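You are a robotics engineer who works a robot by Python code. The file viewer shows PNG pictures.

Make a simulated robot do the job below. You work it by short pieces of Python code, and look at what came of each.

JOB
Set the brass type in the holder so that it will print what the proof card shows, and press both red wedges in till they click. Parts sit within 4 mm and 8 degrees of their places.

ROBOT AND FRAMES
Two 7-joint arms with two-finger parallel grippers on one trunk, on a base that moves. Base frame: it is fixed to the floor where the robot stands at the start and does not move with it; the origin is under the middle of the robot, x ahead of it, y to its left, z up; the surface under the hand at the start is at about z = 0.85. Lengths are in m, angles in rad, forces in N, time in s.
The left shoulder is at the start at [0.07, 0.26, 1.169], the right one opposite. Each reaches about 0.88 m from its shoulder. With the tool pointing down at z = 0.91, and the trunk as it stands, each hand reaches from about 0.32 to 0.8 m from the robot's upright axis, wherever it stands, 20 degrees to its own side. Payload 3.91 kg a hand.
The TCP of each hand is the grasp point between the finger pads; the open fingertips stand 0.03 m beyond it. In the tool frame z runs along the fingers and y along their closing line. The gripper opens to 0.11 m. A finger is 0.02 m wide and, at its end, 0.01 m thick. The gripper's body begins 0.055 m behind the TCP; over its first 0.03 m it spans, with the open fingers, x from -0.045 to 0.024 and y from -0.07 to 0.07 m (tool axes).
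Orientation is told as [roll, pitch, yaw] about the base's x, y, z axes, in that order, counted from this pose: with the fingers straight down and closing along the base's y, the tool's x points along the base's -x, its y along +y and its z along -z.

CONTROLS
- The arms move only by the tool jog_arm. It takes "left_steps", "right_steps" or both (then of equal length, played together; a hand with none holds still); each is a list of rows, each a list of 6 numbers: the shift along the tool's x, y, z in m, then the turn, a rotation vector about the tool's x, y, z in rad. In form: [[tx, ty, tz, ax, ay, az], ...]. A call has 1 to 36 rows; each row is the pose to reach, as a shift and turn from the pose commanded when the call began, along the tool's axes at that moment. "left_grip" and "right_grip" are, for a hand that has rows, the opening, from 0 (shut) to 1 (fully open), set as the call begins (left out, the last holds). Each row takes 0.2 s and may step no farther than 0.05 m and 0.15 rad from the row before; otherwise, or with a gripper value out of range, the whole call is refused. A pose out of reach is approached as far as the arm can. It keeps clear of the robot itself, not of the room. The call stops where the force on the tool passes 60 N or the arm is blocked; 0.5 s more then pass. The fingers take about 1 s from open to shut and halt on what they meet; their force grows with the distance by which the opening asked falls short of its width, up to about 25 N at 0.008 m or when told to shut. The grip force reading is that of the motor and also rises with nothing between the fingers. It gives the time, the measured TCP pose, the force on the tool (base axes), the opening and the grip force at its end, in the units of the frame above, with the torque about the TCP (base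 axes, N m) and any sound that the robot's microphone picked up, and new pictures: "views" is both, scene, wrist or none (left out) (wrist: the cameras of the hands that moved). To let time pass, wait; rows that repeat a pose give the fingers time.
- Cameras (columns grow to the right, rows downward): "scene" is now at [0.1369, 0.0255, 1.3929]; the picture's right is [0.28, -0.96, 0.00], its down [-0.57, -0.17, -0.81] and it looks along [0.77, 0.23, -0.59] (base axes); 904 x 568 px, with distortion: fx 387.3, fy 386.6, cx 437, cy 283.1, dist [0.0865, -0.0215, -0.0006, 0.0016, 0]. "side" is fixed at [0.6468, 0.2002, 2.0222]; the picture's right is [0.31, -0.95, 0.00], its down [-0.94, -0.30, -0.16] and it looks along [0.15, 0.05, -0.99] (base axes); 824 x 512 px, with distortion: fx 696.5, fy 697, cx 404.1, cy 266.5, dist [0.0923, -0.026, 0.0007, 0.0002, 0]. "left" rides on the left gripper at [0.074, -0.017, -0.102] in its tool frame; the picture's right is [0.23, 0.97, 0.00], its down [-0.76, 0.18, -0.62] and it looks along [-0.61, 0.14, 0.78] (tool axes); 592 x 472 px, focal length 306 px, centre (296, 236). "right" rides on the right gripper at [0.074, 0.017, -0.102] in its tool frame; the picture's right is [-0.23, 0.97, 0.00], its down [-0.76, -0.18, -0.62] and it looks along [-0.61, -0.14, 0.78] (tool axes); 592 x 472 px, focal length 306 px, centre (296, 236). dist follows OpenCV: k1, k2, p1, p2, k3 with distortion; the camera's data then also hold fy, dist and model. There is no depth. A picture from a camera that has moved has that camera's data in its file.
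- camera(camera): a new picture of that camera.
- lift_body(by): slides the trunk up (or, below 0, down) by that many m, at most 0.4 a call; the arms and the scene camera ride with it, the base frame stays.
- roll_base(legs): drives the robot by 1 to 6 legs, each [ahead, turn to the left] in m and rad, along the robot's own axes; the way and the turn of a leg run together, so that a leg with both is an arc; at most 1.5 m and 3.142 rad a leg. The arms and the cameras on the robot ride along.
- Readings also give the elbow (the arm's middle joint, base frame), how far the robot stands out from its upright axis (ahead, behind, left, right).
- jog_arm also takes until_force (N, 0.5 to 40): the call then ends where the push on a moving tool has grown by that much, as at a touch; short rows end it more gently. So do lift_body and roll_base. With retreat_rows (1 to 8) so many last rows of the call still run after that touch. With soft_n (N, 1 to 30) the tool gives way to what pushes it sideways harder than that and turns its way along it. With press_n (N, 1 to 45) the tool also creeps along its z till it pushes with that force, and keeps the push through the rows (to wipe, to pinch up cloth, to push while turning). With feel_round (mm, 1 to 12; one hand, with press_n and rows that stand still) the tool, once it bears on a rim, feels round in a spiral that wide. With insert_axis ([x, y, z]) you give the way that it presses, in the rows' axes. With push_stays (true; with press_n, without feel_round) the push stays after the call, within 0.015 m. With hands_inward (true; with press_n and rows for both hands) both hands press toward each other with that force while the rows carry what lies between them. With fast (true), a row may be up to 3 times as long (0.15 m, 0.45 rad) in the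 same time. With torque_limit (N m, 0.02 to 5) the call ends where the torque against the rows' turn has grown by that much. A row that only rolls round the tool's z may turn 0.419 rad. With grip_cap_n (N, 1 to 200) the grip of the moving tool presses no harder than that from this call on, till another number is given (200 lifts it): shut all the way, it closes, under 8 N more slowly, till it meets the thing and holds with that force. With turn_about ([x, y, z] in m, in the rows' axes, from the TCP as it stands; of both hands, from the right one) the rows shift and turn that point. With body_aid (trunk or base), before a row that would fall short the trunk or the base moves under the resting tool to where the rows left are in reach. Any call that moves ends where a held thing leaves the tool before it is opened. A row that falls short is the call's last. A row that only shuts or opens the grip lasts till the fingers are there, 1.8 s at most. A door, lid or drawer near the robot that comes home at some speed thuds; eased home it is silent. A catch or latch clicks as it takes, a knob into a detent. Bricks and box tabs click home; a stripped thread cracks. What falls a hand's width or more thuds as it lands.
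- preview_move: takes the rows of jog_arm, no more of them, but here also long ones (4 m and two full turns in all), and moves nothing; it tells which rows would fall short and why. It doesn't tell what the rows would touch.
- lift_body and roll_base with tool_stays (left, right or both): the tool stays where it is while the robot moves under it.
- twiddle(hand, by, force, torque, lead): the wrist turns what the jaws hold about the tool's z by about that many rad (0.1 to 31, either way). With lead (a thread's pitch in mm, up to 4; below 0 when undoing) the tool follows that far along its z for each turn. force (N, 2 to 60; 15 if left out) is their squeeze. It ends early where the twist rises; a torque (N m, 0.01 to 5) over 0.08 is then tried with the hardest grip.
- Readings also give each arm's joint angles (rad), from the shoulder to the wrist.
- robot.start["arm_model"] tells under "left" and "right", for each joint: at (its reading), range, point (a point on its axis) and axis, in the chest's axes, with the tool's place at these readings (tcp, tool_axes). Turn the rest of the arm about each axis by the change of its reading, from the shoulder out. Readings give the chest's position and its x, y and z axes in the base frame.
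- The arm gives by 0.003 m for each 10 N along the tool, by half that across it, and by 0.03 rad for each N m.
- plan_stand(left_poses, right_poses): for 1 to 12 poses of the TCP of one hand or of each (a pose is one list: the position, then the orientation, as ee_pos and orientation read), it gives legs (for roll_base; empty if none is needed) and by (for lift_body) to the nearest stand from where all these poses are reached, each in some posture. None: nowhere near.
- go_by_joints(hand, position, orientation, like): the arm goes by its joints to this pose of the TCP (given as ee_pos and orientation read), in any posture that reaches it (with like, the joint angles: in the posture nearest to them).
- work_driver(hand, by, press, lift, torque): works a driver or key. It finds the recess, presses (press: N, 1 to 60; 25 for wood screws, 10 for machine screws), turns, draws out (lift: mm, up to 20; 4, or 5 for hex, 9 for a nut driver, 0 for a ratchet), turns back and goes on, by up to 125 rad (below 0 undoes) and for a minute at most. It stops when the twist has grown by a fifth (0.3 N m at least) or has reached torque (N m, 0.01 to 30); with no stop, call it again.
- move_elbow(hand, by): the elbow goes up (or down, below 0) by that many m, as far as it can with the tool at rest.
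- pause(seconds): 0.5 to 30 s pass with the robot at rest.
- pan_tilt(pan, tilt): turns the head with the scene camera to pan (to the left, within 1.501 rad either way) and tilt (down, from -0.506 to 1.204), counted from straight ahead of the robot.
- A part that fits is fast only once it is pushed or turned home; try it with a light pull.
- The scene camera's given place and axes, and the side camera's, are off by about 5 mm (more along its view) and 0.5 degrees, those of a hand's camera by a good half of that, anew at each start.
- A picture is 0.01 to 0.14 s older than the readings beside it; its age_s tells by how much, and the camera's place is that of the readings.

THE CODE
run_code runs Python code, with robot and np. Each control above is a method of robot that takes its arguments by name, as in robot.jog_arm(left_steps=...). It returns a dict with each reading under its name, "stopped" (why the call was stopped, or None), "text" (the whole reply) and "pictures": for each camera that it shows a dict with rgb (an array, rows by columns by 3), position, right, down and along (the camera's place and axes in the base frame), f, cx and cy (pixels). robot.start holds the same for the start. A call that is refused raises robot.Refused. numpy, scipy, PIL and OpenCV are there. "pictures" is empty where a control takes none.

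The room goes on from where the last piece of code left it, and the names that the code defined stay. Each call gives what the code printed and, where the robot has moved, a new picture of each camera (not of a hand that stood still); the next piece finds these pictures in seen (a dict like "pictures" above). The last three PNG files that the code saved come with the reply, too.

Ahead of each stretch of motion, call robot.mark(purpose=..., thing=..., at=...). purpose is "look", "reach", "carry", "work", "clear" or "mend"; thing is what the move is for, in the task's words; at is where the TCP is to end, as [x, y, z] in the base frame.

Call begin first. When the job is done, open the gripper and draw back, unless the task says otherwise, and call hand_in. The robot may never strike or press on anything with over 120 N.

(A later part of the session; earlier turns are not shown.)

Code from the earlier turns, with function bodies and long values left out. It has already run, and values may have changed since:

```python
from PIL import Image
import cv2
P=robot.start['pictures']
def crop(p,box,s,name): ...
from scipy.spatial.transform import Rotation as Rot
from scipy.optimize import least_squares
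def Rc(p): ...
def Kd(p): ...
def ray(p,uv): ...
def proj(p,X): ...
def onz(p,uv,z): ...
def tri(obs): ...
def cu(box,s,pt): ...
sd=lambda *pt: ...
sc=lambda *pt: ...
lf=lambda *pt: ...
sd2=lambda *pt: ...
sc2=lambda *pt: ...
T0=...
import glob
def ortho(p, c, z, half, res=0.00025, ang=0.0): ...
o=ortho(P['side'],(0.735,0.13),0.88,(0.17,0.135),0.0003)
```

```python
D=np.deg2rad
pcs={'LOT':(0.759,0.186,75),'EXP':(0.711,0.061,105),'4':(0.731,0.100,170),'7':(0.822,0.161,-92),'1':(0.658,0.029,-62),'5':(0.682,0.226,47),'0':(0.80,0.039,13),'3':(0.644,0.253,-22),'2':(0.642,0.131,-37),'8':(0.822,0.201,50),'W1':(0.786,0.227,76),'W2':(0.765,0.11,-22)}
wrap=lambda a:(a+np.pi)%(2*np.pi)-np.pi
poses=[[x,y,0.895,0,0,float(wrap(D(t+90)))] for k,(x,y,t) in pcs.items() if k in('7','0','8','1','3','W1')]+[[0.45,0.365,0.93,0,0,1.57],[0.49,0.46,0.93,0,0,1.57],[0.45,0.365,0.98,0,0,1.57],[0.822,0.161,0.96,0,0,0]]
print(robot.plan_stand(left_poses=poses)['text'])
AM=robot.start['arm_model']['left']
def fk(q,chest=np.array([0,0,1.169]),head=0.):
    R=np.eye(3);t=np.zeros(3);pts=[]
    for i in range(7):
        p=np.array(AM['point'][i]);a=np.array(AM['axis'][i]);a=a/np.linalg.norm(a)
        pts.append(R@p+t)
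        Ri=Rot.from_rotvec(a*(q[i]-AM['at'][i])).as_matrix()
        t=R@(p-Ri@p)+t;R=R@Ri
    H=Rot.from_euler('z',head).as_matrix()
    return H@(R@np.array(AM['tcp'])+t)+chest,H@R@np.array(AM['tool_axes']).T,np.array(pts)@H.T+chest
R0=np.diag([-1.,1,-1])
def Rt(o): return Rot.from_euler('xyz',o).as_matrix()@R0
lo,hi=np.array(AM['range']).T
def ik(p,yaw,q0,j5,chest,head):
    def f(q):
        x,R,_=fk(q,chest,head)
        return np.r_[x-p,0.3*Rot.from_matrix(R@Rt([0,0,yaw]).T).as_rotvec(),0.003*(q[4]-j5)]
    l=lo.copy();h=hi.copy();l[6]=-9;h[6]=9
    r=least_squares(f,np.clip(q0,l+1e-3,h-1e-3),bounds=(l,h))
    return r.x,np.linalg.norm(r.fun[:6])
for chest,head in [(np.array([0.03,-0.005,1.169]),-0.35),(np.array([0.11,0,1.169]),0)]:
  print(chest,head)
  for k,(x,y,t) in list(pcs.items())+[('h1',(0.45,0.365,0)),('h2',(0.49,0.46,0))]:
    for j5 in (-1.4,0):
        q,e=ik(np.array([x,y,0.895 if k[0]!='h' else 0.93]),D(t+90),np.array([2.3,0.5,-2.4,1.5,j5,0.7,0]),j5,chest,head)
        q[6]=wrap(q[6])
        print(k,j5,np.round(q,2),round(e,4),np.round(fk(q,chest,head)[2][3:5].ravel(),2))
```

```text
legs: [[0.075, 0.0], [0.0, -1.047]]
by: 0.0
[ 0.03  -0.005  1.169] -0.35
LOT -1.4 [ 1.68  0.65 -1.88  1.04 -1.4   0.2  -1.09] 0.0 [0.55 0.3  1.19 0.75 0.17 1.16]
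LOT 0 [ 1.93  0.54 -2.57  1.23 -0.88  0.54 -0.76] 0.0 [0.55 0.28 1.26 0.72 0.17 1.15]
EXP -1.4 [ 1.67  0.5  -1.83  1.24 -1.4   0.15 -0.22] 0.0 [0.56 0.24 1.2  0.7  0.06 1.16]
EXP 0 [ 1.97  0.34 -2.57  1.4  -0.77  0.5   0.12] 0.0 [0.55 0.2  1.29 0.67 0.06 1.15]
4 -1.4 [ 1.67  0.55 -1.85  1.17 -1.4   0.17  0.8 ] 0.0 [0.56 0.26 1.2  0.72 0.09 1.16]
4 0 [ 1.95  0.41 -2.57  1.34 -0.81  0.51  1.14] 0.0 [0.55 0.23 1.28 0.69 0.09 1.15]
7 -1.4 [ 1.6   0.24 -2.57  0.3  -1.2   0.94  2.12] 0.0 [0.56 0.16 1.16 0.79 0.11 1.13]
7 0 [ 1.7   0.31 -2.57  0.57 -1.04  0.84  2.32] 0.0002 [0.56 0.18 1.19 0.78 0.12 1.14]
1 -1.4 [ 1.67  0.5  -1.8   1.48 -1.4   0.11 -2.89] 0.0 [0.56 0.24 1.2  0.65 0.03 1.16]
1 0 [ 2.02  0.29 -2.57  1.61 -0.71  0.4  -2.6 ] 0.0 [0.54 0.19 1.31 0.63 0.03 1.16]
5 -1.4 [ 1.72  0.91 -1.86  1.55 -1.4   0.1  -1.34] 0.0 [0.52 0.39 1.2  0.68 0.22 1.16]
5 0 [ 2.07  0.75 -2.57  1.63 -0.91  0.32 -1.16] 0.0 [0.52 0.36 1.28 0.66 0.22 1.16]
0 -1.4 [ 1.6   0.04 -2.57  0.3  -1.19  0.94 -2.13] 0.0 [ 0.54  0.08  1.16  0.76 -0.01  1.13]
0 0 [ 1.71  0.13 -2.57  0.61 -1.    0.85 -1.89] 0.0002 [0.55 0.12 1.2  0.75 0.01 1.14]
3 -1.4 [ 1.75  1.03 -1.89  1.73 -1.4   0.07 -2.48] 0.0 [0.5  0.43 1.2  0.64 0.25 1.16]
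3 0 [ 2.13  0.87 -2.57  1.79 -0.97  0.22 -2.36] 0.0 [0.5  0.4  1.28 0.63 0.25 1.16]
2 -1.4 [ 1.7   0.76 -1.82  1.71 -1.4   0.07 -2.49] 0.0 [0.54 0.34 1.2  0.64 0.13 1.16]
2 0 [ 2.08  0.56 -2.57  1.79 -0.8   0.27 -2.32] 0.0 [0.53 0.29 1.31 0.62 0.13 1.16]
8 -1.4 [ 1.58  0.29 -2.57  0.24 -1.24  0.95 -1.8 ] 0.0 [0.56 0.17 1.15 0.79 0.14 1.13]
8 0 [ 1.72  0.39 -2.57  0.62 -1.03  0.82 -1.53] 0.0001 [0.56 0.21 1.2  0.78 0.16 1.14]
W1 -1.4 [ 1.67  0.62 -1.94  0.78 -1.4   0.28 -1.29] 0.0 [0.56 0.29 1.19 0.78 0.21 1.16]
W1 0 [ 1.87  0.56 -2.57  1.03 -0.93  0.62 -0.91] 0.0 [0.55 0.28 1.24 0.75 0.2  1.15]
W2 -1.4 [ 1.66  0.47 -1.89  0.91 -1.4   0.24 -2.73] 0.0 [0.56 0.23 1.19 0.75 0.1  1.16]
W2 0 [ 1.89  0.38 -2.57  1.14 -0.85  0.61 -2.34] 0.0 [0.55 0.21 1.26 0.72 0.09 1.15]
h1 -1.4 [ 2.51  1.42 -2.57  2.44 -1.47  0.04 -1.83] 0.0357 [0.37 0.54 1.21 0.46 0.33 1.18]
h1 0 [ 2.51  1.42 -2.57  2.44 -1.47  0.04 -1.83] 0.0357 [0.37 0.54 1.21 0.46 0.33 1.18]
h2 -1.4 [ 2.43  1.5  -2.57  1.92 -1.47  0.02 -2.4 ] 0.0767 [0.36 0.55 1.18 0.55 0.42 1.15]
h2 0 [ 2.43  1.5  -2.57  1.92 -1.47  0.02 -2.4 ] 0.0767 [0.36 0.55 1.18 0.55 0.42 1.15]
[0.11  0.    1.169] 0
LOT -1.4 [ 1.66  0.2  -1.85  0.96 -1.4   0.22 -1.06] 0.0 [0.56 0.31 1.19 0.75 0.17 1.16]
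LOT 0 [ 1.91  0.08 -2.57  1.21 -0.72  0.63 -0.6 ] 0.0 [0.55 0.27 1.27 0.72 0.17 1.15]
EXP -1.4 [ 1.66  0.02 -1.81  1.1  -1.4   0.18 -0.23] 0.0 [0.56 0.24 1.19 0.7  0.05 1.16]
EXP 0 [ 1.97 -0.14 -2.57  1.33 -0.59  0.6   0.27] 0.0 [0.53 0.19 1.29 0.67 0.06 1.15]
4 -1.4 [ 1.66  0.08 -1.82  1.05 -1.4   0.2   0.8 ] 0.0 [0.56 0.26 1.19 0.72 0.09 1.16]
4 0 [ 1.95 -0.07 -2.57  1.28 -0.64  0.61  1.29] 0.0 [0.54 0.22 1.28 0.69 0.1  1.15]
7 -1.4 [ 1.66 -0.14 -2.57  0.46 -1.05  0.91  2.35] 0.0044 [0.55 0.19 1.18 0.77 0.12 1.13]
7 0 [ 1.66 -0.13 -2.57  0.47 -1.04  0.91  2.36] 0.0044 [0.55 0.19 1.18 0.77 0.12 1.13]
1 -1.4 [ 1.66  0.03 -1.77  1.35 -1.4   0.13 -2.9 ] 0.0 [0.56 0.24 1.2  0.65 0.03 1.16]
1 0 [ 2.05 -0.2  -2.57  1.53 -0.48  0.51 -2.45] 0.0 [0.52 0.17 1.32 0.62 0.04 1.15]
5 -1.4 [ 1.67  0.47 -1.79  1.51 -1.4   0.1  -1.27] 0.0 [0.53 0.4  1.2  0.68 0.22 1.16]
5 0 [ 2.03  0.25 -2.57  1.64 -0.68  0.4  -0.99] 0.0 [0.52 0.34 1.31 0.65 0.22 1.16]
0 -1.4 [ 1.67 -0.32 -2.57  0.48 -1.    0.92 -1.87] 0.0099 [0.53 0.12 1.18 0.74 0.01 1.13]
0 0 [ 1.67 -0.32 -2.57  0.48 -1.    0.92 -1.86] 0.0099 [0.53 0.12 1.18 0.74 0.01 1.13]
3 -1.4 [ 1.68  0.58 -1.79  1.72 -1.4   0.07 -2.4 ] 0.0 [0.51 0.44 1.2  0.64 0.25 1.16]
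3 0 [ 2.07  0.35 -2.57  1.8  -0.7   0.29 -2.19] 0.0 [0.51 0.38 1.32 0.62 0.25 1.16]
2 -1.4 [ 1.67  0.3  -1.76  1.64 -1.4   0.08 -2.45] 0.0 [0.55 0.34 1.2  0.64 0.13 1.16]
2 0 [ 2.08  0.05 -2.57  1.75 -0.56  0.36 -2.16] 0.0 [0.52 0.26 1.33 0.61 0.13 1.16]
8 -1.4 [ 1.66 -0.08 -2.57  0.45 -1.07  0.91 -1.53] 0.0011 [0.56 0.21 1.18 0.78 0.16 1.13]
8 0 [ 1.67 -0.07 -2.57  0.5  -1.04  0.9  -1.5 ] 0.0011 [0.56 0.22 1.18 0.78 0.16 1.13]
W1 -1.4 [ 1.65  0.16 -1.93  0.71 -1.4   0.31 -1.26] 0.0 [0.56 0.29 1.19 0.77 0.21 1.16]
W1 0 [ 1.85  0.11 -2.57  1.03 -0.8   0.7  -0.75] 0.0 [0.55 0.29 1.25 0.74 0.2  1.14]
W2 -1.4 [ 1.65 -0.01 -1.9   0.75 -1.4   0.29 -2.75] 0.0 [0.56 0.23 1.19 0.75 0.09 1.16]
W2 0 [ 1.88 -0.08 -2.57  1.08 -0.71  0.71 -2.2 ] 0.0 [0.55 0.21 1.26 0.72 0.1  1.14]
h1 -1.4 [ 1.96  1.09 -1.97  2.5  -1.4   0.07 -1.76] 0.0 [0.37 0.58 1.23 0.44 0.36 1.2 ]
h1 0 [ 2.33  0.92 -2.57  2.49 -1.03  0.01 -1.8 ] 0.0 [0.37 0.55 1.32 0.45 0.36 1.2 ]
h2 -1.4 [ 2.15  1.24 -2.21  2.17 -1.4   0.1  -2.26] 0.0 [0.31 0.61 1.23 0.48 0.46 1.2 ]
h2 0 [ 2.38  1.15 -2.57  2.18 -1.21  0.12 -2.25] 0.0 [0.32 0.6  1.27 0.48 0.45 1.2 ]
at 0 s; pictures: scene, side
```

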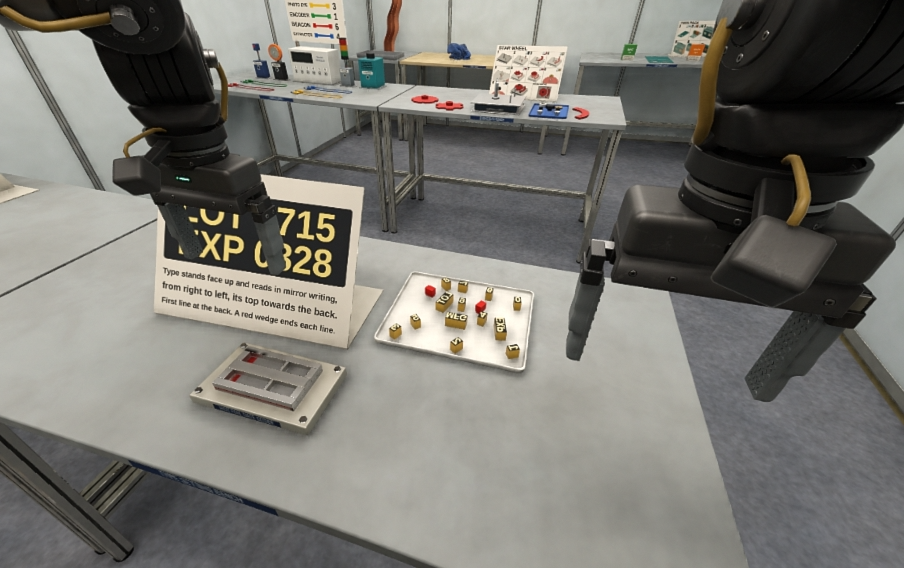

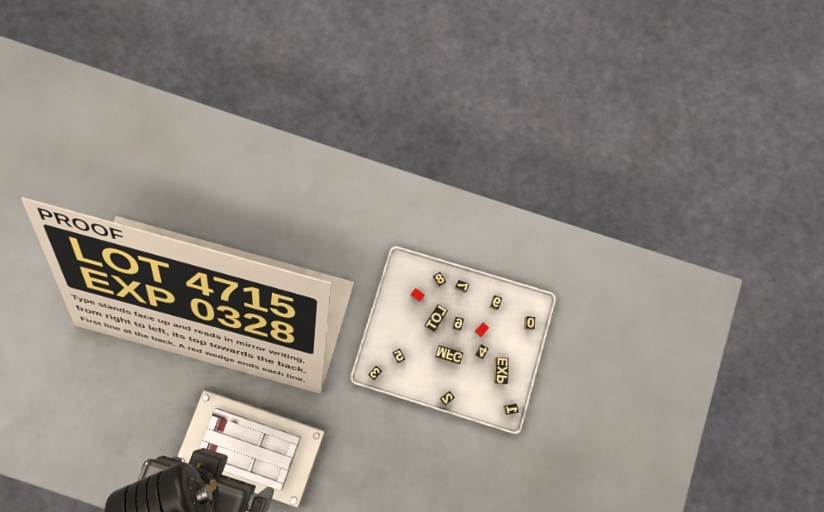

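```python
AM=robot.start['arm_model']['right']; lo,hi=np.array(AM['range']).T
print('table right edge',onz(P['side'],[(741,280),(683,511)],0.85),onz(P['right'],[(136,41)],0.85))
print('leg',onz(P['scene'],[(122,558)],0.0))
for ah,hd,dz in [(0.08,45,0),(0.09,50,0),(0.09,50,0.08)]:
  head=D(hd);chest=np.array([ah*np.cos(head),ah*np.sin(head),1.169+dz])
  print(chest,hd)
  for k,(x,y,t) in list(pcs.items())+[('h1',(0.45,0.365,0)),('h2',(0.49,0.46,0)),('hv',(0.52,0.2,0))]:
    for j5 in (-1.44,):
        q,e=ik(np.array([x,y,0.895 if k[0]!='h' else 0.93]),D(t+90),np.array([1.8,0.5,-1.8,1.5,j5,0.3,0]),j5,chest,head)
        q[6]=wrap(q[6])
        print(k,j5,np.round(q,2),round(e,4),np.round(fk(q,chest,head)[2][3:5].ravel(),2))
print(robot.plan_stand(right_poses=poses)['text'])
```

```text
table right edge [[ 0.981  -0.2822  0.85  ]
 [ 0.5936 -0.2792  0.85  ]] [[ 0.305  -0.2645  0.85  ]]
leg [[0.3599 1.0738 0.    ]]
[0.0566 0.0566 1.169 ] 45
LOT -1.44 [ 1.66  0.73 -1.78  1.29 -1.44  0.11  0.03] 0.0 [ 0.67 -0.03  1.19  0.75  0.19  1.16]
EXP -1.44 [ 1.72  1.1  -1.82  1.81 -1.44  0.04 -0.34] 0.0 [ 0.66 -0.17  1.19  0.71  0.06  1.16]
4 -1.44 [ 1.69  0.98 -1.8   1.65 -1.44  0.06 -1.52] 0.0 [ 0.67 -0.12  1.19  0.73  0.1   1.16]
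7 -1.44 [ 1.65  0.69 -1.83  0.94 -1.44  0.17  2.65] 0.0 [ 0.66 -0.01  1.19  0.81  0.17  1.16]
1 -1.44 [ 1.77  1.2  -1.86  2.08 -1.44  0.01  2.75] 0.0 [ 0.65 -0.2   1.19  0.66  0.03  1.16]
5 -1.44 [ 1.66  0.67 -1.76  1.54 -1.44  0.07  0.83] 0.0 [ 0.66 -0.01  1.19  0.68  0.23  1.16]
0 -1.44 [ 1.7   1.05 -1.83  1.38 -1.44  0.09  0.89] 0.0 [ 0.66 -0.15  1.19  0.79  0.04  1.16]
3 -1.44 [ 1.65  0.6  -1.75  1.6  -1.44  0.06  2.17] 0.0 [0.66 0.02 1.19 0.64 0.25 1.16]
2 -1.44 [ 1.69  0.92 -1.78  1.97 -1.44  0.02  2.47] 0.0 [ 0.67 -0.1   1.19  0.64  0.13  1.16]
8 -1.44 [ 1.64  0.55 -1.86  0.75 -1.44  0.22  0.12] 0.0 [0.65 0.04 1.18 0.81 0.21 1.16]
W1 -1.44 [ 1.64  0.57 -1.81  0.95 -1.44  0.17 -0.15] 0.0 [0.65 0.03 1.19 0.77 0.23 1.16]
W2 -1.44 [ 1.68  0.93 -1.8   1.46 -1.44  0.08  1.7 ] 0.0 [ 0.67 -0.1   1.19  0.76  0.11  1.16]
h1 -1.44 [ 1.72  0.16 -1.71  1.7  -1.44  0.14  2.33] 0.0 [0.58 0.17 1.22 0.44 0.36 1.2 ]
h2 -1.44 [ 1.72 -0.07 -1.79  1.06 -1.44  0.24  1.91] 0.0 [0.51 0.22 1.22 0.47 0.45 1.2 ]
hv -1.44 [ 1.76  0.62 -1.73  2.21 -1.44  0.09  2.36] 0.0 [0.66 0.01 1.22 0.52 0.2  1.2 ]
[0.0579 0.0689 1.169 ] 50
LOT -1.44 [ 1.68  0.92 -1.8   1.45 -1.44  0.08  0.09] 0.0 [ 0.68 -0.03  1.19  0.75  0.19  1.16]
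EXP -1.44 [ 1.81  1.27 -1.91  1.91 -1.44  0.03 -0.33] 0.0 [ 0.66 -0.17  1.19  0.71  0.06  1.16]
4 -1.44 [ 1.74  1.16 -1.85  1.77 -1.44  0.04 -1.5 ] 0.0 [ 0.67 -0.13  1.19  0.73  0.1   1.16]
7 -1.44 [ 1.67  0.9  -1.82  1.14 -1.44  0.13  2.72] 0.0 [ 0.68 -0.03  1.19  0.81  0.17  1.16]
1 -1.44 [ 1.94  1.37 -2.04  2.17 -1.44 -0.    2.74] 0.0 [ 0.65 -0.2   1.19  0.66  0.03  1.16]
5 -1.44 [ 1.67  0.85 -1.77  1.7  -1.44  0.05  0.9 ] 0.0 [ 0.68 -0.01  1.19  0.68  0.23  1.16]
0 -1.44 [ 1.77  1.23 -1.9   1.49 -1.44  0.08  0.9 ] 0.0 [ 0.67 -0.15  1.19  0.79  0.04  1.16]
3 -1.44 [ 1.67  0.77 -1.76  1.76 -1.44  0.04  2.24] 0.0 [0.68 0.02 1.19 0.64 0.25 1.16]
2 -1.44 [ 1.73  1.09 -1.82  2.09 -1.44  0.01  2.51] 0.0 [ 0.68 -0.1   1.19  0.64  0.13  1.16]
8 -1.44 [ 1.66  0.79 -1.83  1.02 -1.44  0.15  0.23] 0.0 [0.68 0.02 1.19 0.81 0.21 1.16]
W1 -1.44 [ 1.66  0.78 -1.8   1.17 -1.44  0.12 -0.06] 0.0 [0.68 0.02 1.19 0.78 0.23 1.16]
W2 -1.44 [ 1.72  1.11 -1.84  1.59 -1.44  0.07  1.73] 0.0 [ 0.68 -0.11  1.19  0.76  0.11  1.16]
h1 -1.44 [ 1.73  0.29 -1.71  1.87 -1.44  0.12  2.45] 0.0 [0.6  0.18 1.22 0.44 0.36 1.2 ]
h2 -1.44 [ 1.72  0.12 -1.76  1.32 -1.44  0.19  2.07] 0.0 [0.56 0.23 1.22 0.48 0.45 1.2 ]
hv -1.44 [ 1.78  0.76 -1.75  2.35 -1.44  0.08  2.45] 0.0 [0.67 0.02 1.22 0.52 0.2  1.2 ]
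[0.0579 0.0689 1.249 ] 50
LOT -1.44 [ 1.35  0.9  -1.5   1.34 -1.44 -0.11 -0.01] 0.0 [ 0.68 -0.03  1.2   0.77  0.18  1.16]
EXP -1.44 [ 1.16  1.25 -1.34  1.8  -1.44 -0.16 -0.43] 0.0 [ 0.66 -0.16  1.2   0.72  0.06  1.16]
4 -1.44 [ 1.26  1.14 -1.43  1.66 -1.44 -0.14 -1.6 ] 0.0 [ 0.67 -0.12  1.2   0.74  0.1   1.16]
7 -1.44 [ 1.35  0.87 -1.47  1.   -1.44 -0.08  2.59] 0.0 [ 0.68 -0.02  1.19  0.83  0.16  1.16]
1 -1.44 [ 1.    1.35 -1.22  2.06 -1.44 -0.21  2.63] 0.0 [ 0.64 -0.2   1.2   0.67  0.03  1.16]
5 -1.44 [ 1.38  0.84 -1.56  1.59 -1.44 -0.13  0.8 ] 0.0 [ 0.68 -0.    1.2   0.69  0.23  1.16]
0 -1.44 [ 1.19  1.21 -1.32  1.38 -1.44 -0.11  0.79] 0.0 [ 0.66 -0.15  1.2   0.81  0.03  1.16]
3 -1.44 [ 1.39  0.76 -1.59  1.66 -1.44 -0.14  2.14] 0.0 [0.67 0.02 1.2  0.65 0.26 1.16]
2 -1.44 [ 1.31  1.08 -1.53  1.98 -1.44 -0.19  2.4 ] 0.0 [ 0.67 -0.1   1.2   0.66  0.13  1.16]
8 -1.44 [ 1.38  0.76 -1.49  0.85 -1.44 -0.07  0.09] 0.0 [0.67 0.03 1.19 0.83 0.2  1.16]
W1 -1.44 [ 1.38  0.75 -1.51  1.04 -1.44 -0.08 -0.18] 0.0 [0.67 0.03 1.19 0.79 0.22 1.16]
W2 -1.44 [ 1.28  1.09 -1.43  1.48 -1.44 -0.12  1.63] 0.0 [ 0.67 -0.1   1.2   0.77  0.11  1.16]
h1 -1.44 [ 1.53  0.29 -1.7   1.8  -1.44 -0.07  2.38] 0.0 [0.6  0.19 1.23 0.45 0.37 1.2 ]
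h2 -1.44 [ 1.52  0.11 -1.69  1.23 -1.44 -0.    1.99] 0.0 [0.56 0.24 1.23 0.49 0.46 1.2 ]
hv -1.44 [ 1.53  0.76 -1.74  2.26 -1.44 -0.15  2.37] 0.0 [0.67 0.03 1.23 0.53 0.21 1.2 ]
legs: [[0.0, 0.785], [0.2121, 0.0], [0.0, -0.262]]
by: 0.0
at 0 s; pictures: scene, side
```

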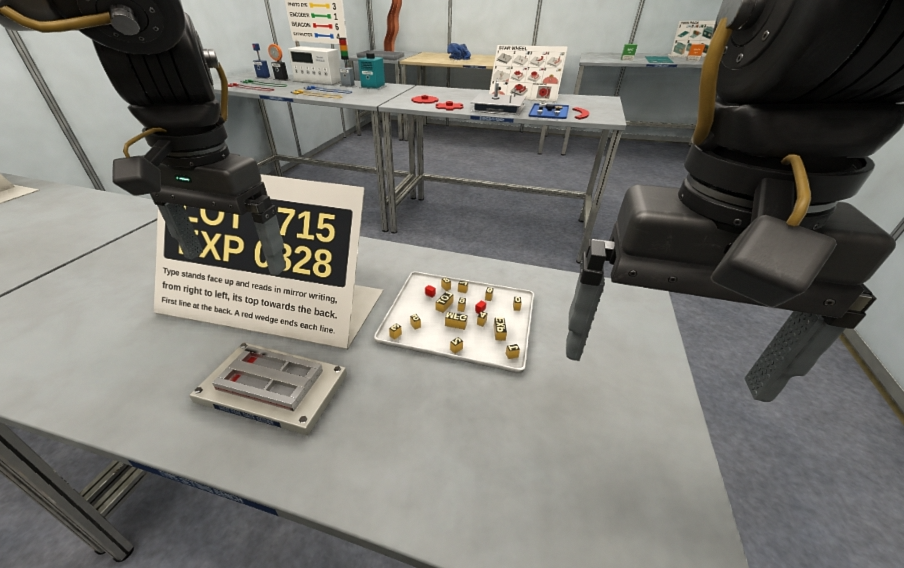

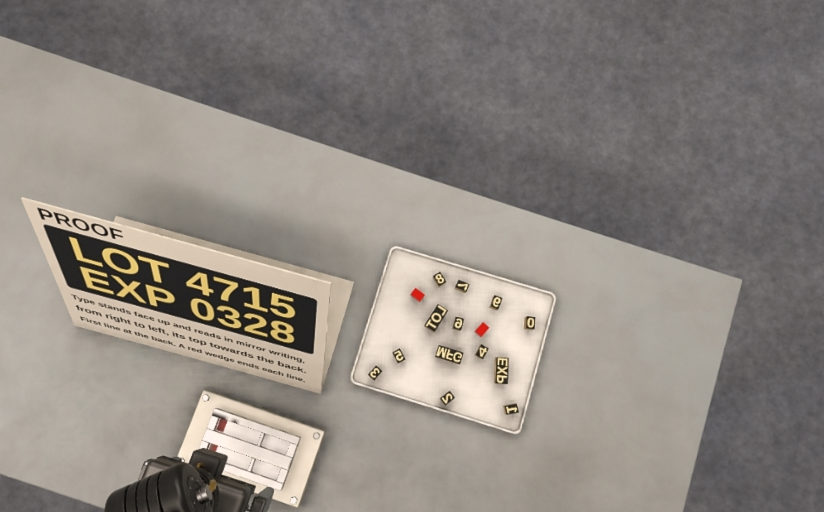

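```python
robot.mark(purpose="reach",thing="brass type in the tray (stand for tray and holder)",at=[0.415,0.285,1.19])
r=robot.roll_base(legs=[[0.03,0.785],[0.09,0.0]])
print(r['text'])
if not r['stopped']:
    robot.mark(purpose="look",thing="holder and tray (head only)",at=list(map(float,r['right_ee_pos'])))
    r=robot.pan_tilt(pan=-0.40,tilt=0.85)
    print(r['text'])
```

```text
t: 3.8
left_ee_pos: [0.1608, 0.6716, 1.1456]
left_orientation: [-0.001, -0.003, 0.768]
left_ft_force: [-0.4, 0.0, 1.6]
left_moment: [0.03, -0.05, 0.0]
left_grip_width: 0.1099
left_grasp_force: 0.2
left_joint angles: [2.545, 0.756, -2.271, 1.834, -1.461, 0.644, 2.438]
left_elbow: [-0.0747, 0.6114, 1.3979]
right_ee_pos: [0.4196, 0.2778, 1.1943]
right_orientation: [0.0, 0.0, 0.767]
right_ft_force: [-0.4, 0.6, 0.3]
right_moment: [0.02, -0.03, 0.01]
right_grip_width: 0.11
right_grasp_force: 0.1
right_joint angles: [2.356, 0.257, -1.531, 1.974, -1.459, 0.791, -2.93]
right_elbow: [0.5579, 0.0689, 1.4345]
trunk travel left (down, up): [-0.679, 0.261]
robot x, y, heading: [0.0934, 0.0752, 0.766]
stands out: [0.518, 0.284, 0.585, 0.384]
chest position: [0.0909, 0.0725, 1.1696]
chest axes: [[0.7197, 0.6943, 0.0014], [-0.6943, 0.7197, -0.0001], [-0.0011, -0.0009, 1.0]]
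head pan, tilt: [0.284, 0.632]
t: 5.3
left_ee_pos: [0.162, 0.6716, 1.1444]
left_orientation: [-0.001, -0.001, 0.768]
left_ft_force: [0.5, 0.1, -0.4]
left_moment: [-0.01, -0.01, 0.01]
left_grip_width: 0.1099
left_grasp_force: 0.1
left_joint angles: [2.545, 0.756, -2.271, 1.834, -1.461, 0.644, 2.438]
left_elbow: [-0.0747, 0.6114, 1.3979]
right_ee_pos: [0.4209, 0.2784, 1.1928]
right_orientation: [0.002, 0.001, 0.765]
right_ft_force: [-0.6, 0.4, 0.4]
right_moment: [-0.01, 0.02, 0.01]
right_grip_width: 0.11
right_grasp_force: 0.0
right_joint angles: [2.358, 0.257, -1.531, 1.974, -1.461, 0.792, -2.93]
right_elbow: [0.5575, 0.0702, 1.4322]
trunk travel left (down, up): [-0.679, 0.261]
robot x, y, heading: [0.0934, 0.0752, 0.766]
stands out: [0.52, 0.284, 0.586, 0.384]
chest position: [0.092, 0.0744, 1.1688]
chest axes: [[0.7196, 0.6943, -0.0002], [-0.6943, 0.7196, -0.0001], [0.0, 0.0002, 1.0]]
head pan, tilt: [-0.398, 0.852]
at 5 s; pictures: scene, right, left, side
```

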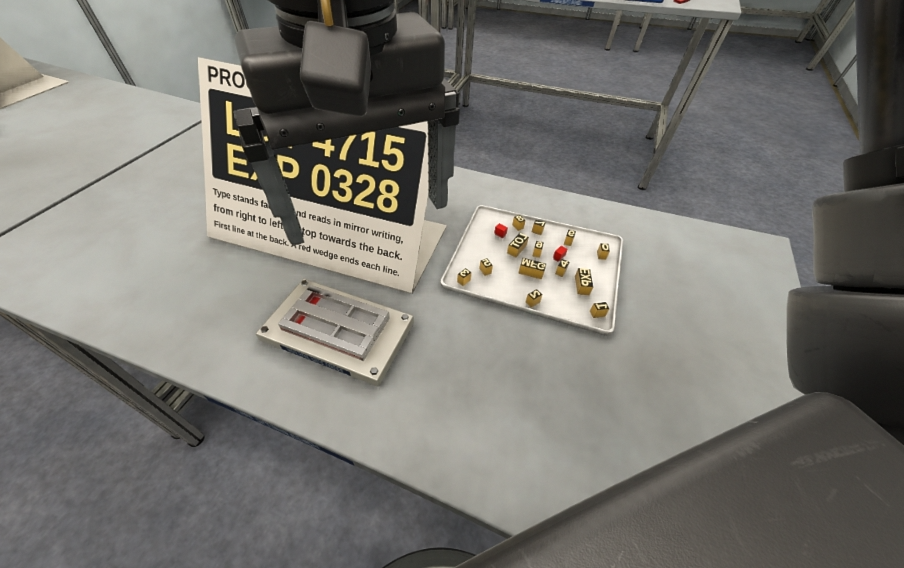

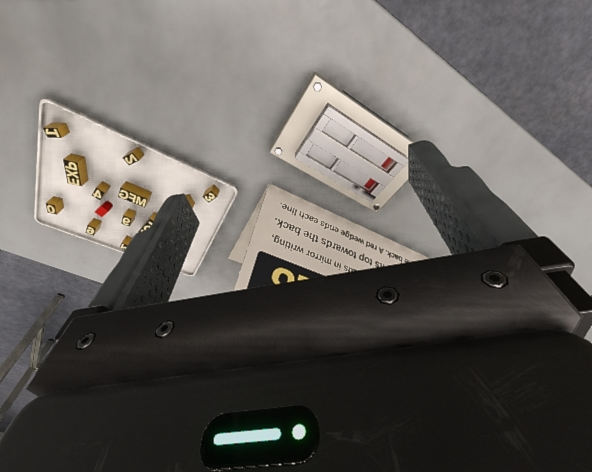

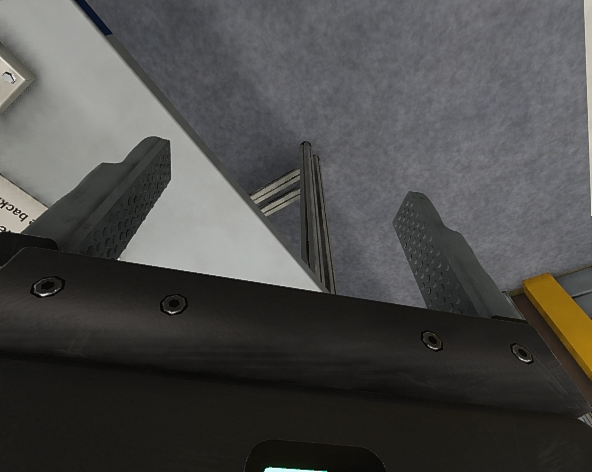

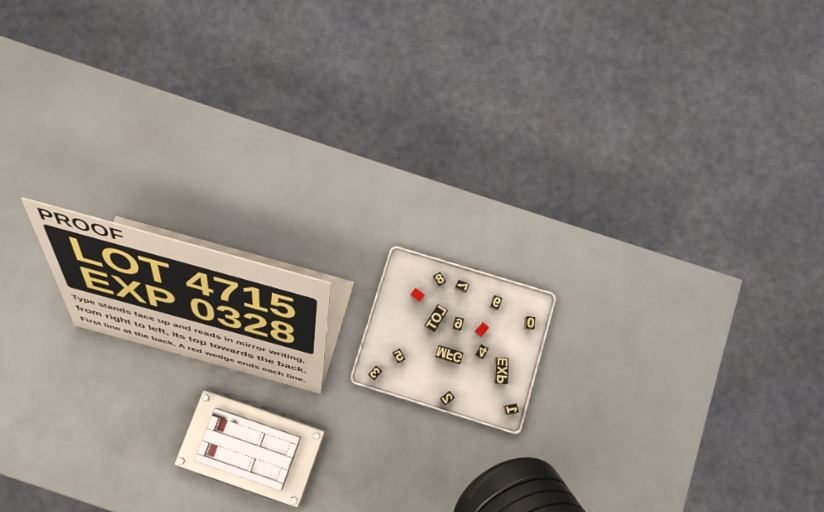

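```python
from scipy.interpolate import PchipInterpolator, CubicSpline
LOG=[]
def keep(r,pic=None,tag=''):
    pic=pic if pic is not None else r['pictures']['right']
    LOG.append(dict(p=np.array(r['right_ee_pos']),o=np.array(r['right_orientation']),w=r['right_grip_width'],pic=pic,tag=tag)); return len(LOG)-1
keep(robot.start,tag='start'); keep(r,seen['right'],'stand')
S1=dict(seen)
cmd={'p':np.array(r['right_ee_pos'],float),'R':Rt(r['right_orientation']),'yaw':float(r['right_orientation'][2])}
def rows_for(poses):
    out=[]
    for p,yaw in poses:
        out.append([float(v) for v in np.r_[cmd['R'].T@(np.array(p)-cmd['p']),Rot.from_matrix(cmd['R'].T@Rt([0,0,yaw])).as_rotvec()]])
    return out
def bspline_path(pts,n=400):
    from scipy.interpolate import BSpline
    pts=np.array(pts,float);m=len(pts);k=min(2,m-1)
    t=np.r_[np.zeros(k),np.linspace(0,1,m-k+1),np.ones(k)]
    return BSpline(t,pts,k)(np.linspace(0,1,n))
def plan(way,v=0.042,w=0.135,nmin=2,ramp=2.0):
    # way: control points (x,y,z,yaw); corners are rounded
    C=bspline_path([np.r_[cmd['p'],cmd['yaw']]]+[np.array(a,float) for a in way])
    d=np.diff(C,axis=0);c=np.r_[0,np.cumsum(np.maximum(np.linalg.norm(d[:,:3],axis=1)/v,abs(d[:,3])/w)+1e-9)]
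    n=nmin
    while True:
        i=np.arange(n)+.5;sp=np.minimum(1,np.minimum(i,n-i)/ramp)
        if sp.sum()>=c[-1]:break
        n+=1
    s=np.cumsum(sp)/sp.sum()*c[-1]
    Q=np.stack([np.interp(s,c,C[:,j]) for j in range(4)],1)
    return [(q[:3],q[3]) for q in Q]
def brief(r):
    print('t',r['t'],'pos',np.array(r['right_ee_pos']),'ori',np.array(r['right_orientation']),'cmd',cmd['p'],round(cmd['yaw'],4),'\n  F',r['right_ft_force'],'M',r['right_moment'],'w',r['right_grip_width'],'gf',r['right_grasp_force'],'stop',r['stopped'],'\n  q',r['right_joint angles'],'elbow',r['right_elbow'],'chest',r['chest position'])
    known=('t:','left_','right_ee','right_ori','right_ft_force:','right_moment','right_grip_w','right_grasp','right_joint','right_elbow','trunk','robot x','stands','chest','head')
    for l in r['text'].split('\n'):
        if not l.startswith(known): print('  >>',l)
def run(poses,grip=None,views='wrist',tag='',**kw):
    global last
    a=dict(right_steps=rows_for(poses),views=views,**kw)
    if grip is not None:a['right_grip']=float(grip/0.11)
    r=robot.jog_arm(**a);last=r
    if r['stopped']:
        cmd['p']=np.array(r['right_ee_pos'],float);cmd['R']=Rt(r['right_orientation']);cmd['yaw']=poses[-1][1]+wrap(r['right_orientation'][2]-poses[-1][1])
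    else:
        cmd['p']=np.array(poses[-1][0],float);cmd['yaw']=float(poses[-1][1]);cmd['R']=Rt([0,0,cmd['yaw']])
    brief(r)
    if 'right' in r['pictures']: print('  log',keep(r,tag=tag))
    return r
def prev(poses): 
    t=robot.preview_move(right_steps=rows_for(poses))['text'];print(len(poses),'rows:',t);return t
pl=plan([(0.60,0.17,1.07,D(105)),(0.757,0.184,0.985,D(165))])
prev(pl)
for p,y in pl:print(p,round(np.rad2deg(y)))
```

```text
18 rows: right hand would fall short: row 3, 4, 5, 6, 7, 8, 9, 10, 11, 12, 13, 14, 15, 16, 17, 18 (row 3: joint 3, 7 at its end (1 is at the shoulder); short by 0.009 m and 0.035 rad; another posture of the arm reaches the last pose; with body_aid the robot looks for a place from which the rows are in reach)
[0.4264 0.2751 1.189 ] 46
[0.443  0.2654 1.1777] 51
[0.465  0.2534 1.1629] 59
[0.4868 0.2423 1.1484] 67
[0.5084 0.2321 1.1342] 74
[0.53   0.2229 1.1202] 82
[0.5513 0.2146 1.1065] 89
[0.5726 0.2072 1.0931] 97
[0.5937 0.2008 1.08  ] 104
[0.6146 0.1954 1.0671] 112
[0.6354 0.1909 1.0545] 120
[0.656  0.1873 1.0422] 127
[0.6765 0.1847 1.0302] 135
[0.6969 0.1831 1.0185] 142
[0.7171 0.1824 1.007 ] 150
[0.7371 0.1827 0.9959] 157
[0.752  0.1836 0.9877] 163
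[0.757 0.184 0.985] 165
at 5 s; pictures: scene, side
```

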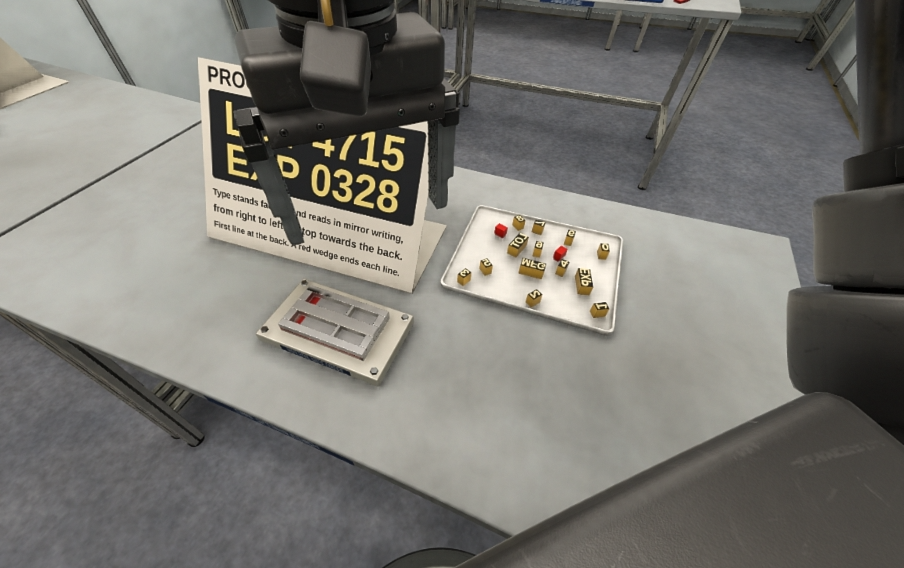

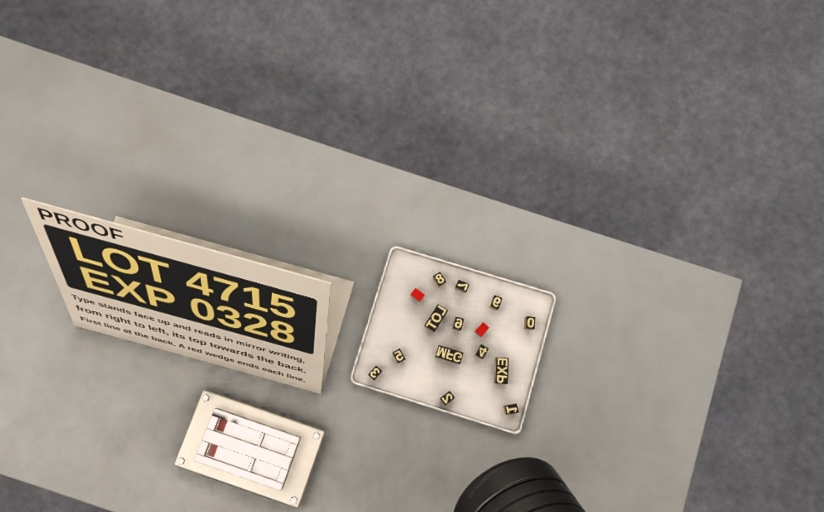

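```python
cmd['yaw']+=2*np.pi
pl=plan([(0.66,0.14,1.04,D(285)),(0.757,0.184,0.975,D(165))],w=0.146)
t=prev(pl)
for p,y in pl[::3]:print(p,round(np.rad2deg(y)))
if 'fall short' not in t:
    robot.mark(purpose="reach",thing="LOT type",at=[0.757,0.184,0.895])
    r=run(pl[:20],grip=0.029,tag='mid')
    if not r['stopped']:
        r=run(pl[20:],tag='LOT hi')
```

```text
31 rows: right hand would fall short: row 23 (row 23: joint 3, 7 at its end (1 is at the shoulder); short by 0.008 m and 3.7 rad; another posture of the arm reaches the last pose; with body_aid the robot looks for a place from which the rows are in reach)
[0.425  0.276  1.1902] 402
[0.4691 0.2516 1.162 ] 379
[0.5141 0.2288 1.1331] 354
[0.556  0.2099 1.1062] 330
[0.5949 0.1949 1.0811] 305
[0.6306 0.1839 1.058 ] 280
[0.6633 0.1768 1.0367] 256
[0.6929 0.1736 1.0174] 231
[0.7195 0.1743 0.9999] 206
[0.743  0.1788 0.9843] 181
[0.757 0.184 0.975] 165
at 5 s; pictures: scene, side
```

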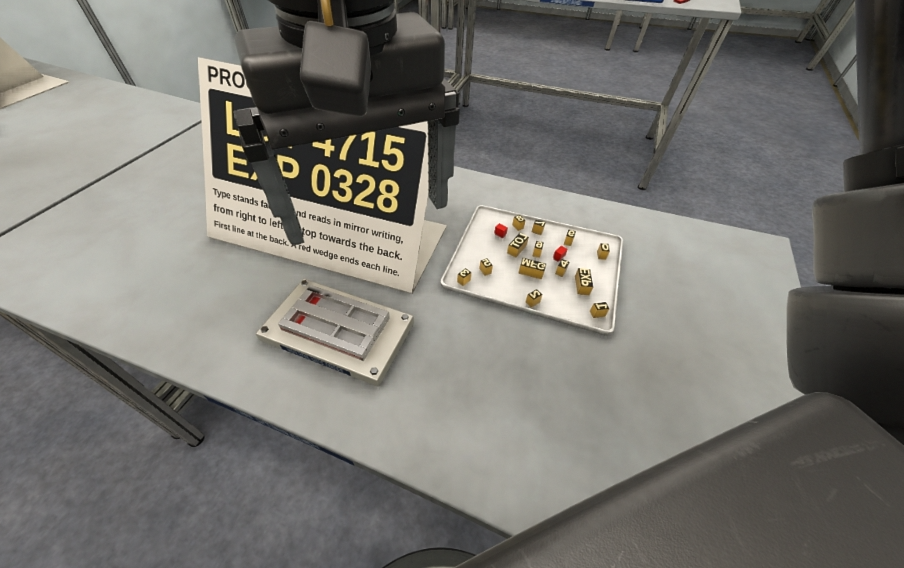

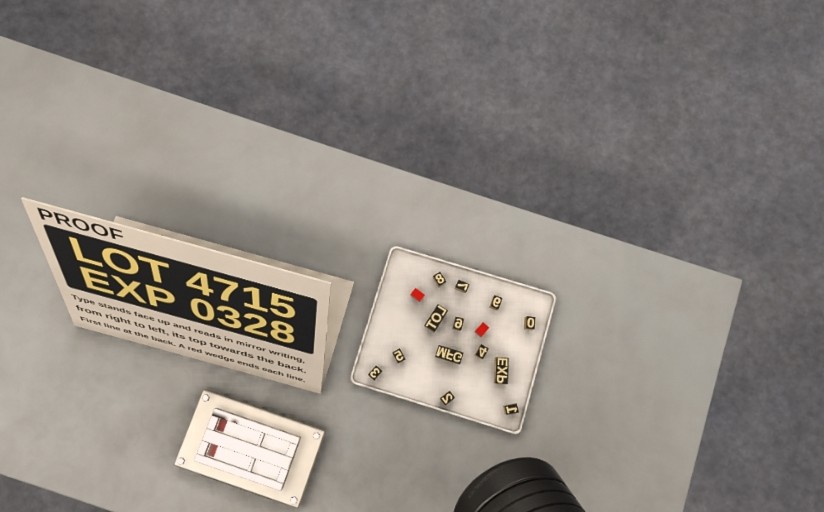

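```python
def go(poses,grip=None,**kw):
    t=prev(poses)
    if 'would fall short' in t: raise Exception('short')
    r=run(poses,grip,**kw)
    if r['stopped'] and 'until_force' not in kw: raise Exception('stopped')
    return r
def snap(tag=''):
    r=robot.camera(camera='right')
    global last
    if 'right_ee_pos' in r: last=r
    i=keep(last,r['pictures']['right'],tag);print('  snap',i,LOG[i]['p'],LOG[i]['o'],LOG[i]['w']);return i
robot.mark(purpose="reach",thing="LOT type",at=[0.757,0.184,0.895])
r=go(pl[:18],grip=0.029,tag='mid')
r=go(pl[18:],tag='LOT hi')
rr=robot.camera(camera='right');print(rr.keys());print(rr['pictures']['right']['position'],r['pictures']['right']['position'])
Image.fromarray(LOG[2]['pic']['rgb']).resize((1184,944),Image.BICUBIC).save('a.png')
Image.fromarray(LOG[3]['pic']['rgb']).resize((1184,944),Image.BICUBIC).save('b.png')
```

```text
18 rows: every row is in reach
t 9.3 pos [0.6518 0.1773 1.0465] ori [-0.003  0.001 -1.679] cmd [0.6528 0.1787 1.0436] 4.6046 
  F [-0.6, -0.4, 0.4] M [0.01, -0.01, 0.03] w 0.029 gf 0.0 stop None 
  q [2.267, 0.723, -2.128, 1.997, -1.299, 0.433, -1.075] elbow [0.656, -0.0616, 1.3483] chest [0.0923, 0.0742, 1.1689]
  >> right joints allow a turn about the tool's z of: [4.014, -1.92]
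  log 2
13 rows: every row is in reach
t 12.2 pos [0.7577 0.1849 0.9773] ori [0.001 0.    2.882] cmd [0.757 0.184 0.975] 2.8798 
  F [0.5, -0.4, -0.1] M [-0.01, 0.0, -0.01] w 0.029 gf 0.1 stop None 
  q [2.053, 0.717, -2.192, 1.595, -1.272, 0.349, 0.274] elbow [0.6797, -0.0409, 1.2933] chest [0.0922, 0.0744, 1.1691]
  >> right joints allow a turn about the tool's z of: [2.793, -3.316]
  log 3
dict_keys(['stopped', 'text', 'taken', 'pictures'])
[0.8228 0.1495 1.078 ] [0.8228 0.1495 1.078 ]
at 12 s; pictures: scene, right, side, a.png, b.png
```

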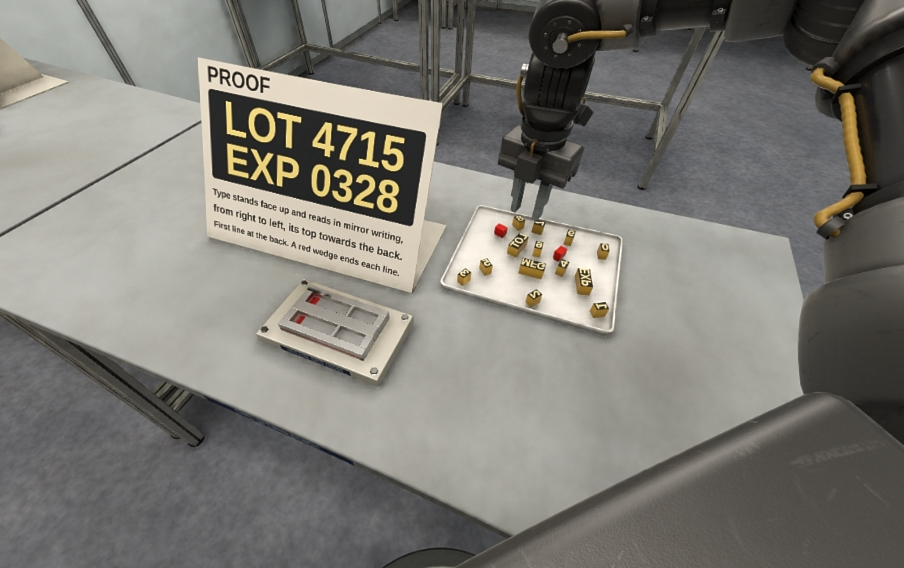

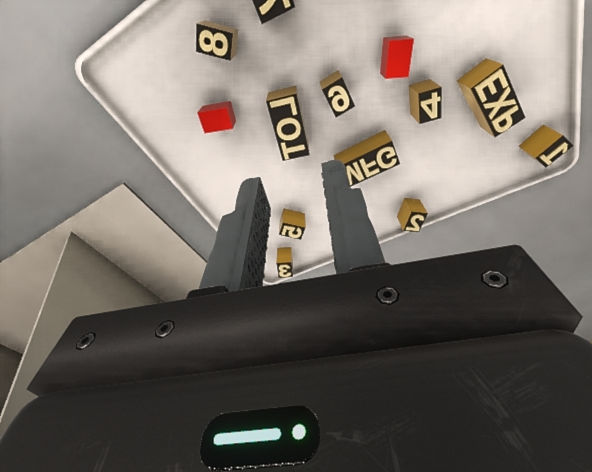

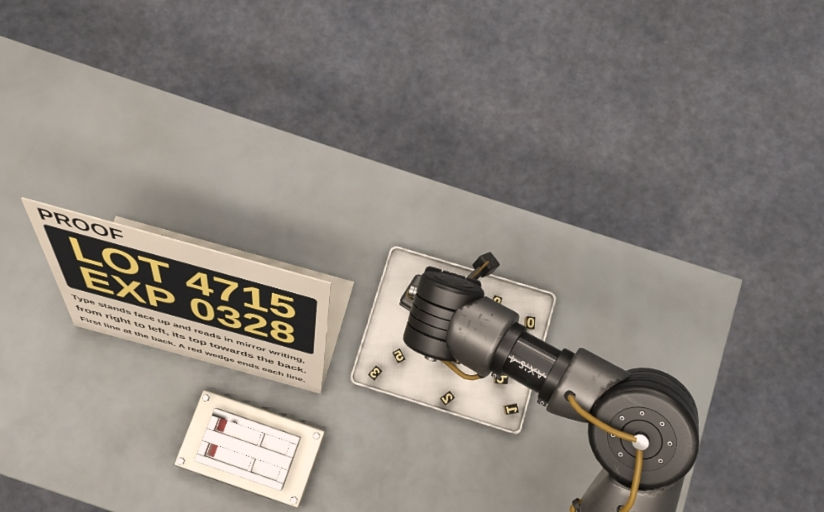

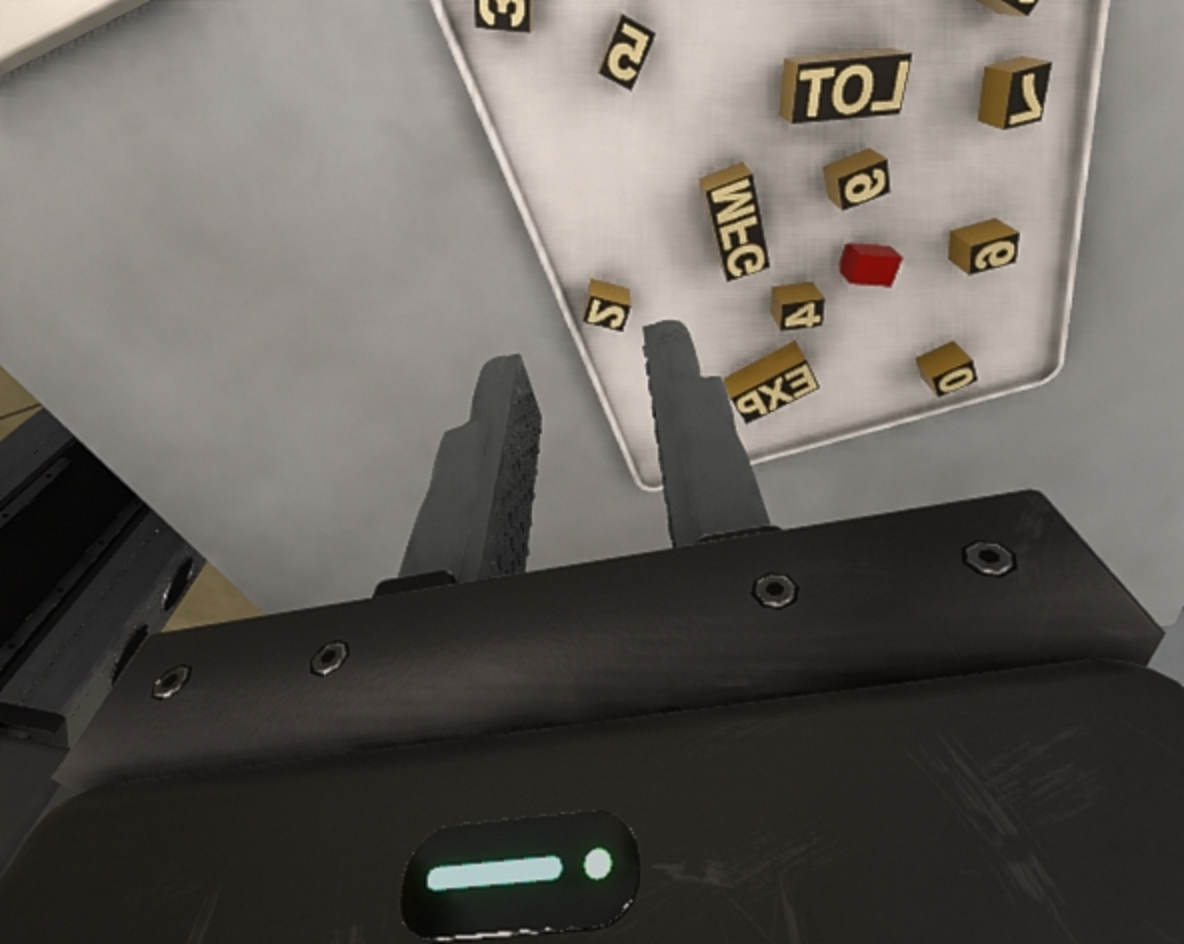

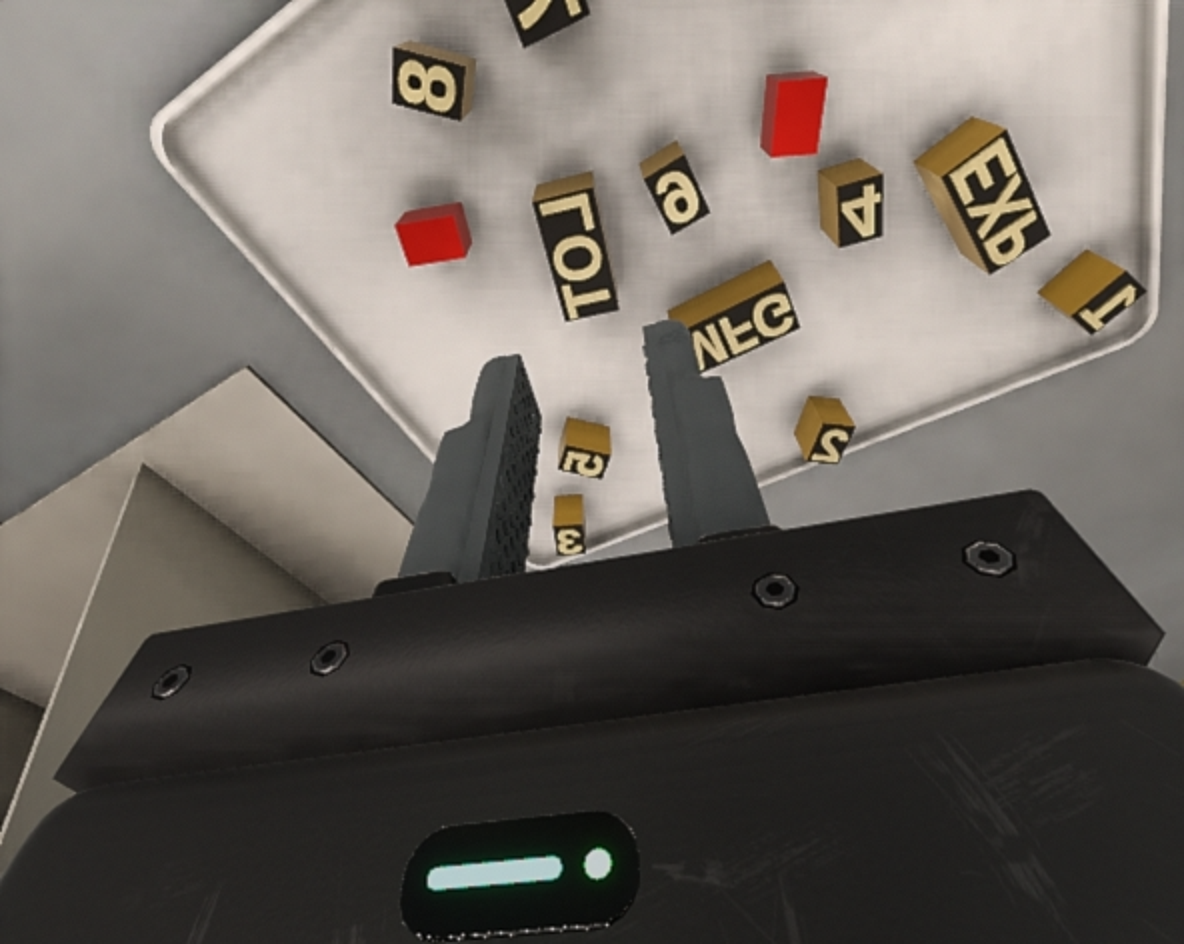

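```python
print(seen['right']['position'],LOG[3]['pic']['position'],seen['right']['along'],LOG[3]['pic']['along'])
for L in LOG:
    R=Rt(L['o']);print(R.T@(L['pic']['position']-L['p']),Rot.from_matrix(R.T@Rc(L['pic'])).as_rotvec())
c3={'LOT':[(536,203),(594,192),(618,310),(566,321)],'8':[(394,47),(468,67),(461,121),(392,103)],'6':[(646,177),(684,155),(709,211),(672,233)],'4':[(832,187),(882,172),(882,236),(836,248)],'EXP':[(944,175),(1005,133),(1050,233),(991,274)],'5':[(563,446),(610,452),(603,480),(558,474)],'2':[(822,429),(854,429),(838,463),(807,461)]}
c2={'LOT':[(911,54),(900,114),(792,123),(799,63)],'6':[(888,162),(890,196),(842,210),(837,178)],'4':[(823,297),(823,327),(781,333),(778,303)],'5':[(655,28),(632,89),(600,74),(623,14)],'2':[(630,304),(622,332),(584,322),(590,296)]}
for k in c2:
    print(k,[tri([(LOG[3]['pic'],np.array(a)/2-.5),(LOG[2]['pic'],np.array(b)/2-.5)]) for a,b in [(np.mean(c3[k],0),np.mean(c2[k],0))]])
ims=[ortho(L['pic'],(0.735,0.13),0.88,(0.15,0.12),0.0003) for L in LOG[1:4]]
for n,i in zip('abc',ims):Image.fromarray(i).save(n+'.png')
```

```text
[0.8228 0.1495 1.078 ] [0.8228 0.1495 1.078 ] [-0.5513  0.2912 -0.7818] [-0.5513  0.2912 -0.7818]
[ 0.0735  0.0182 -0.1008] [-0.478  -0.6023  1.7236]
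[ 0.0738  0.0192 -0.1023] [-0.4775 -0.6029  1.7199]
[ 0.0742  0.0186 -0.1003] [-0.4779 -0.6017  1.726 ]
[ 0.072   0.0176 -0.1007] [-0.4793 -0.6026  1.7223]
LOT [(array([0.7613, 0.1872, 0.8701]), [array([0.2, 0. ]), array([ 0.1, -0.2])])]
6 [(array([0.7638, 0.1495, 0.8703]), [array([0.6, 0.1]), array([ 0.2, -0.5])])]
4 [(array([0.7313, 0.0997, 0.8692]), [array([0.5, 0. ]), array([ 0.1, -0.4])])]
5 [(array([0.6839, 0.2272, 0.8717]), [array([0.2, 0. ]), array([ 0.1, -0.2])])]
2 [(array([0.6436, 0.1322, 0.8714]), [array([0.1, 0. ]), array([ 0. , -0.1])])]
at 12 s; pictures: a.png, b.png, c.png
```

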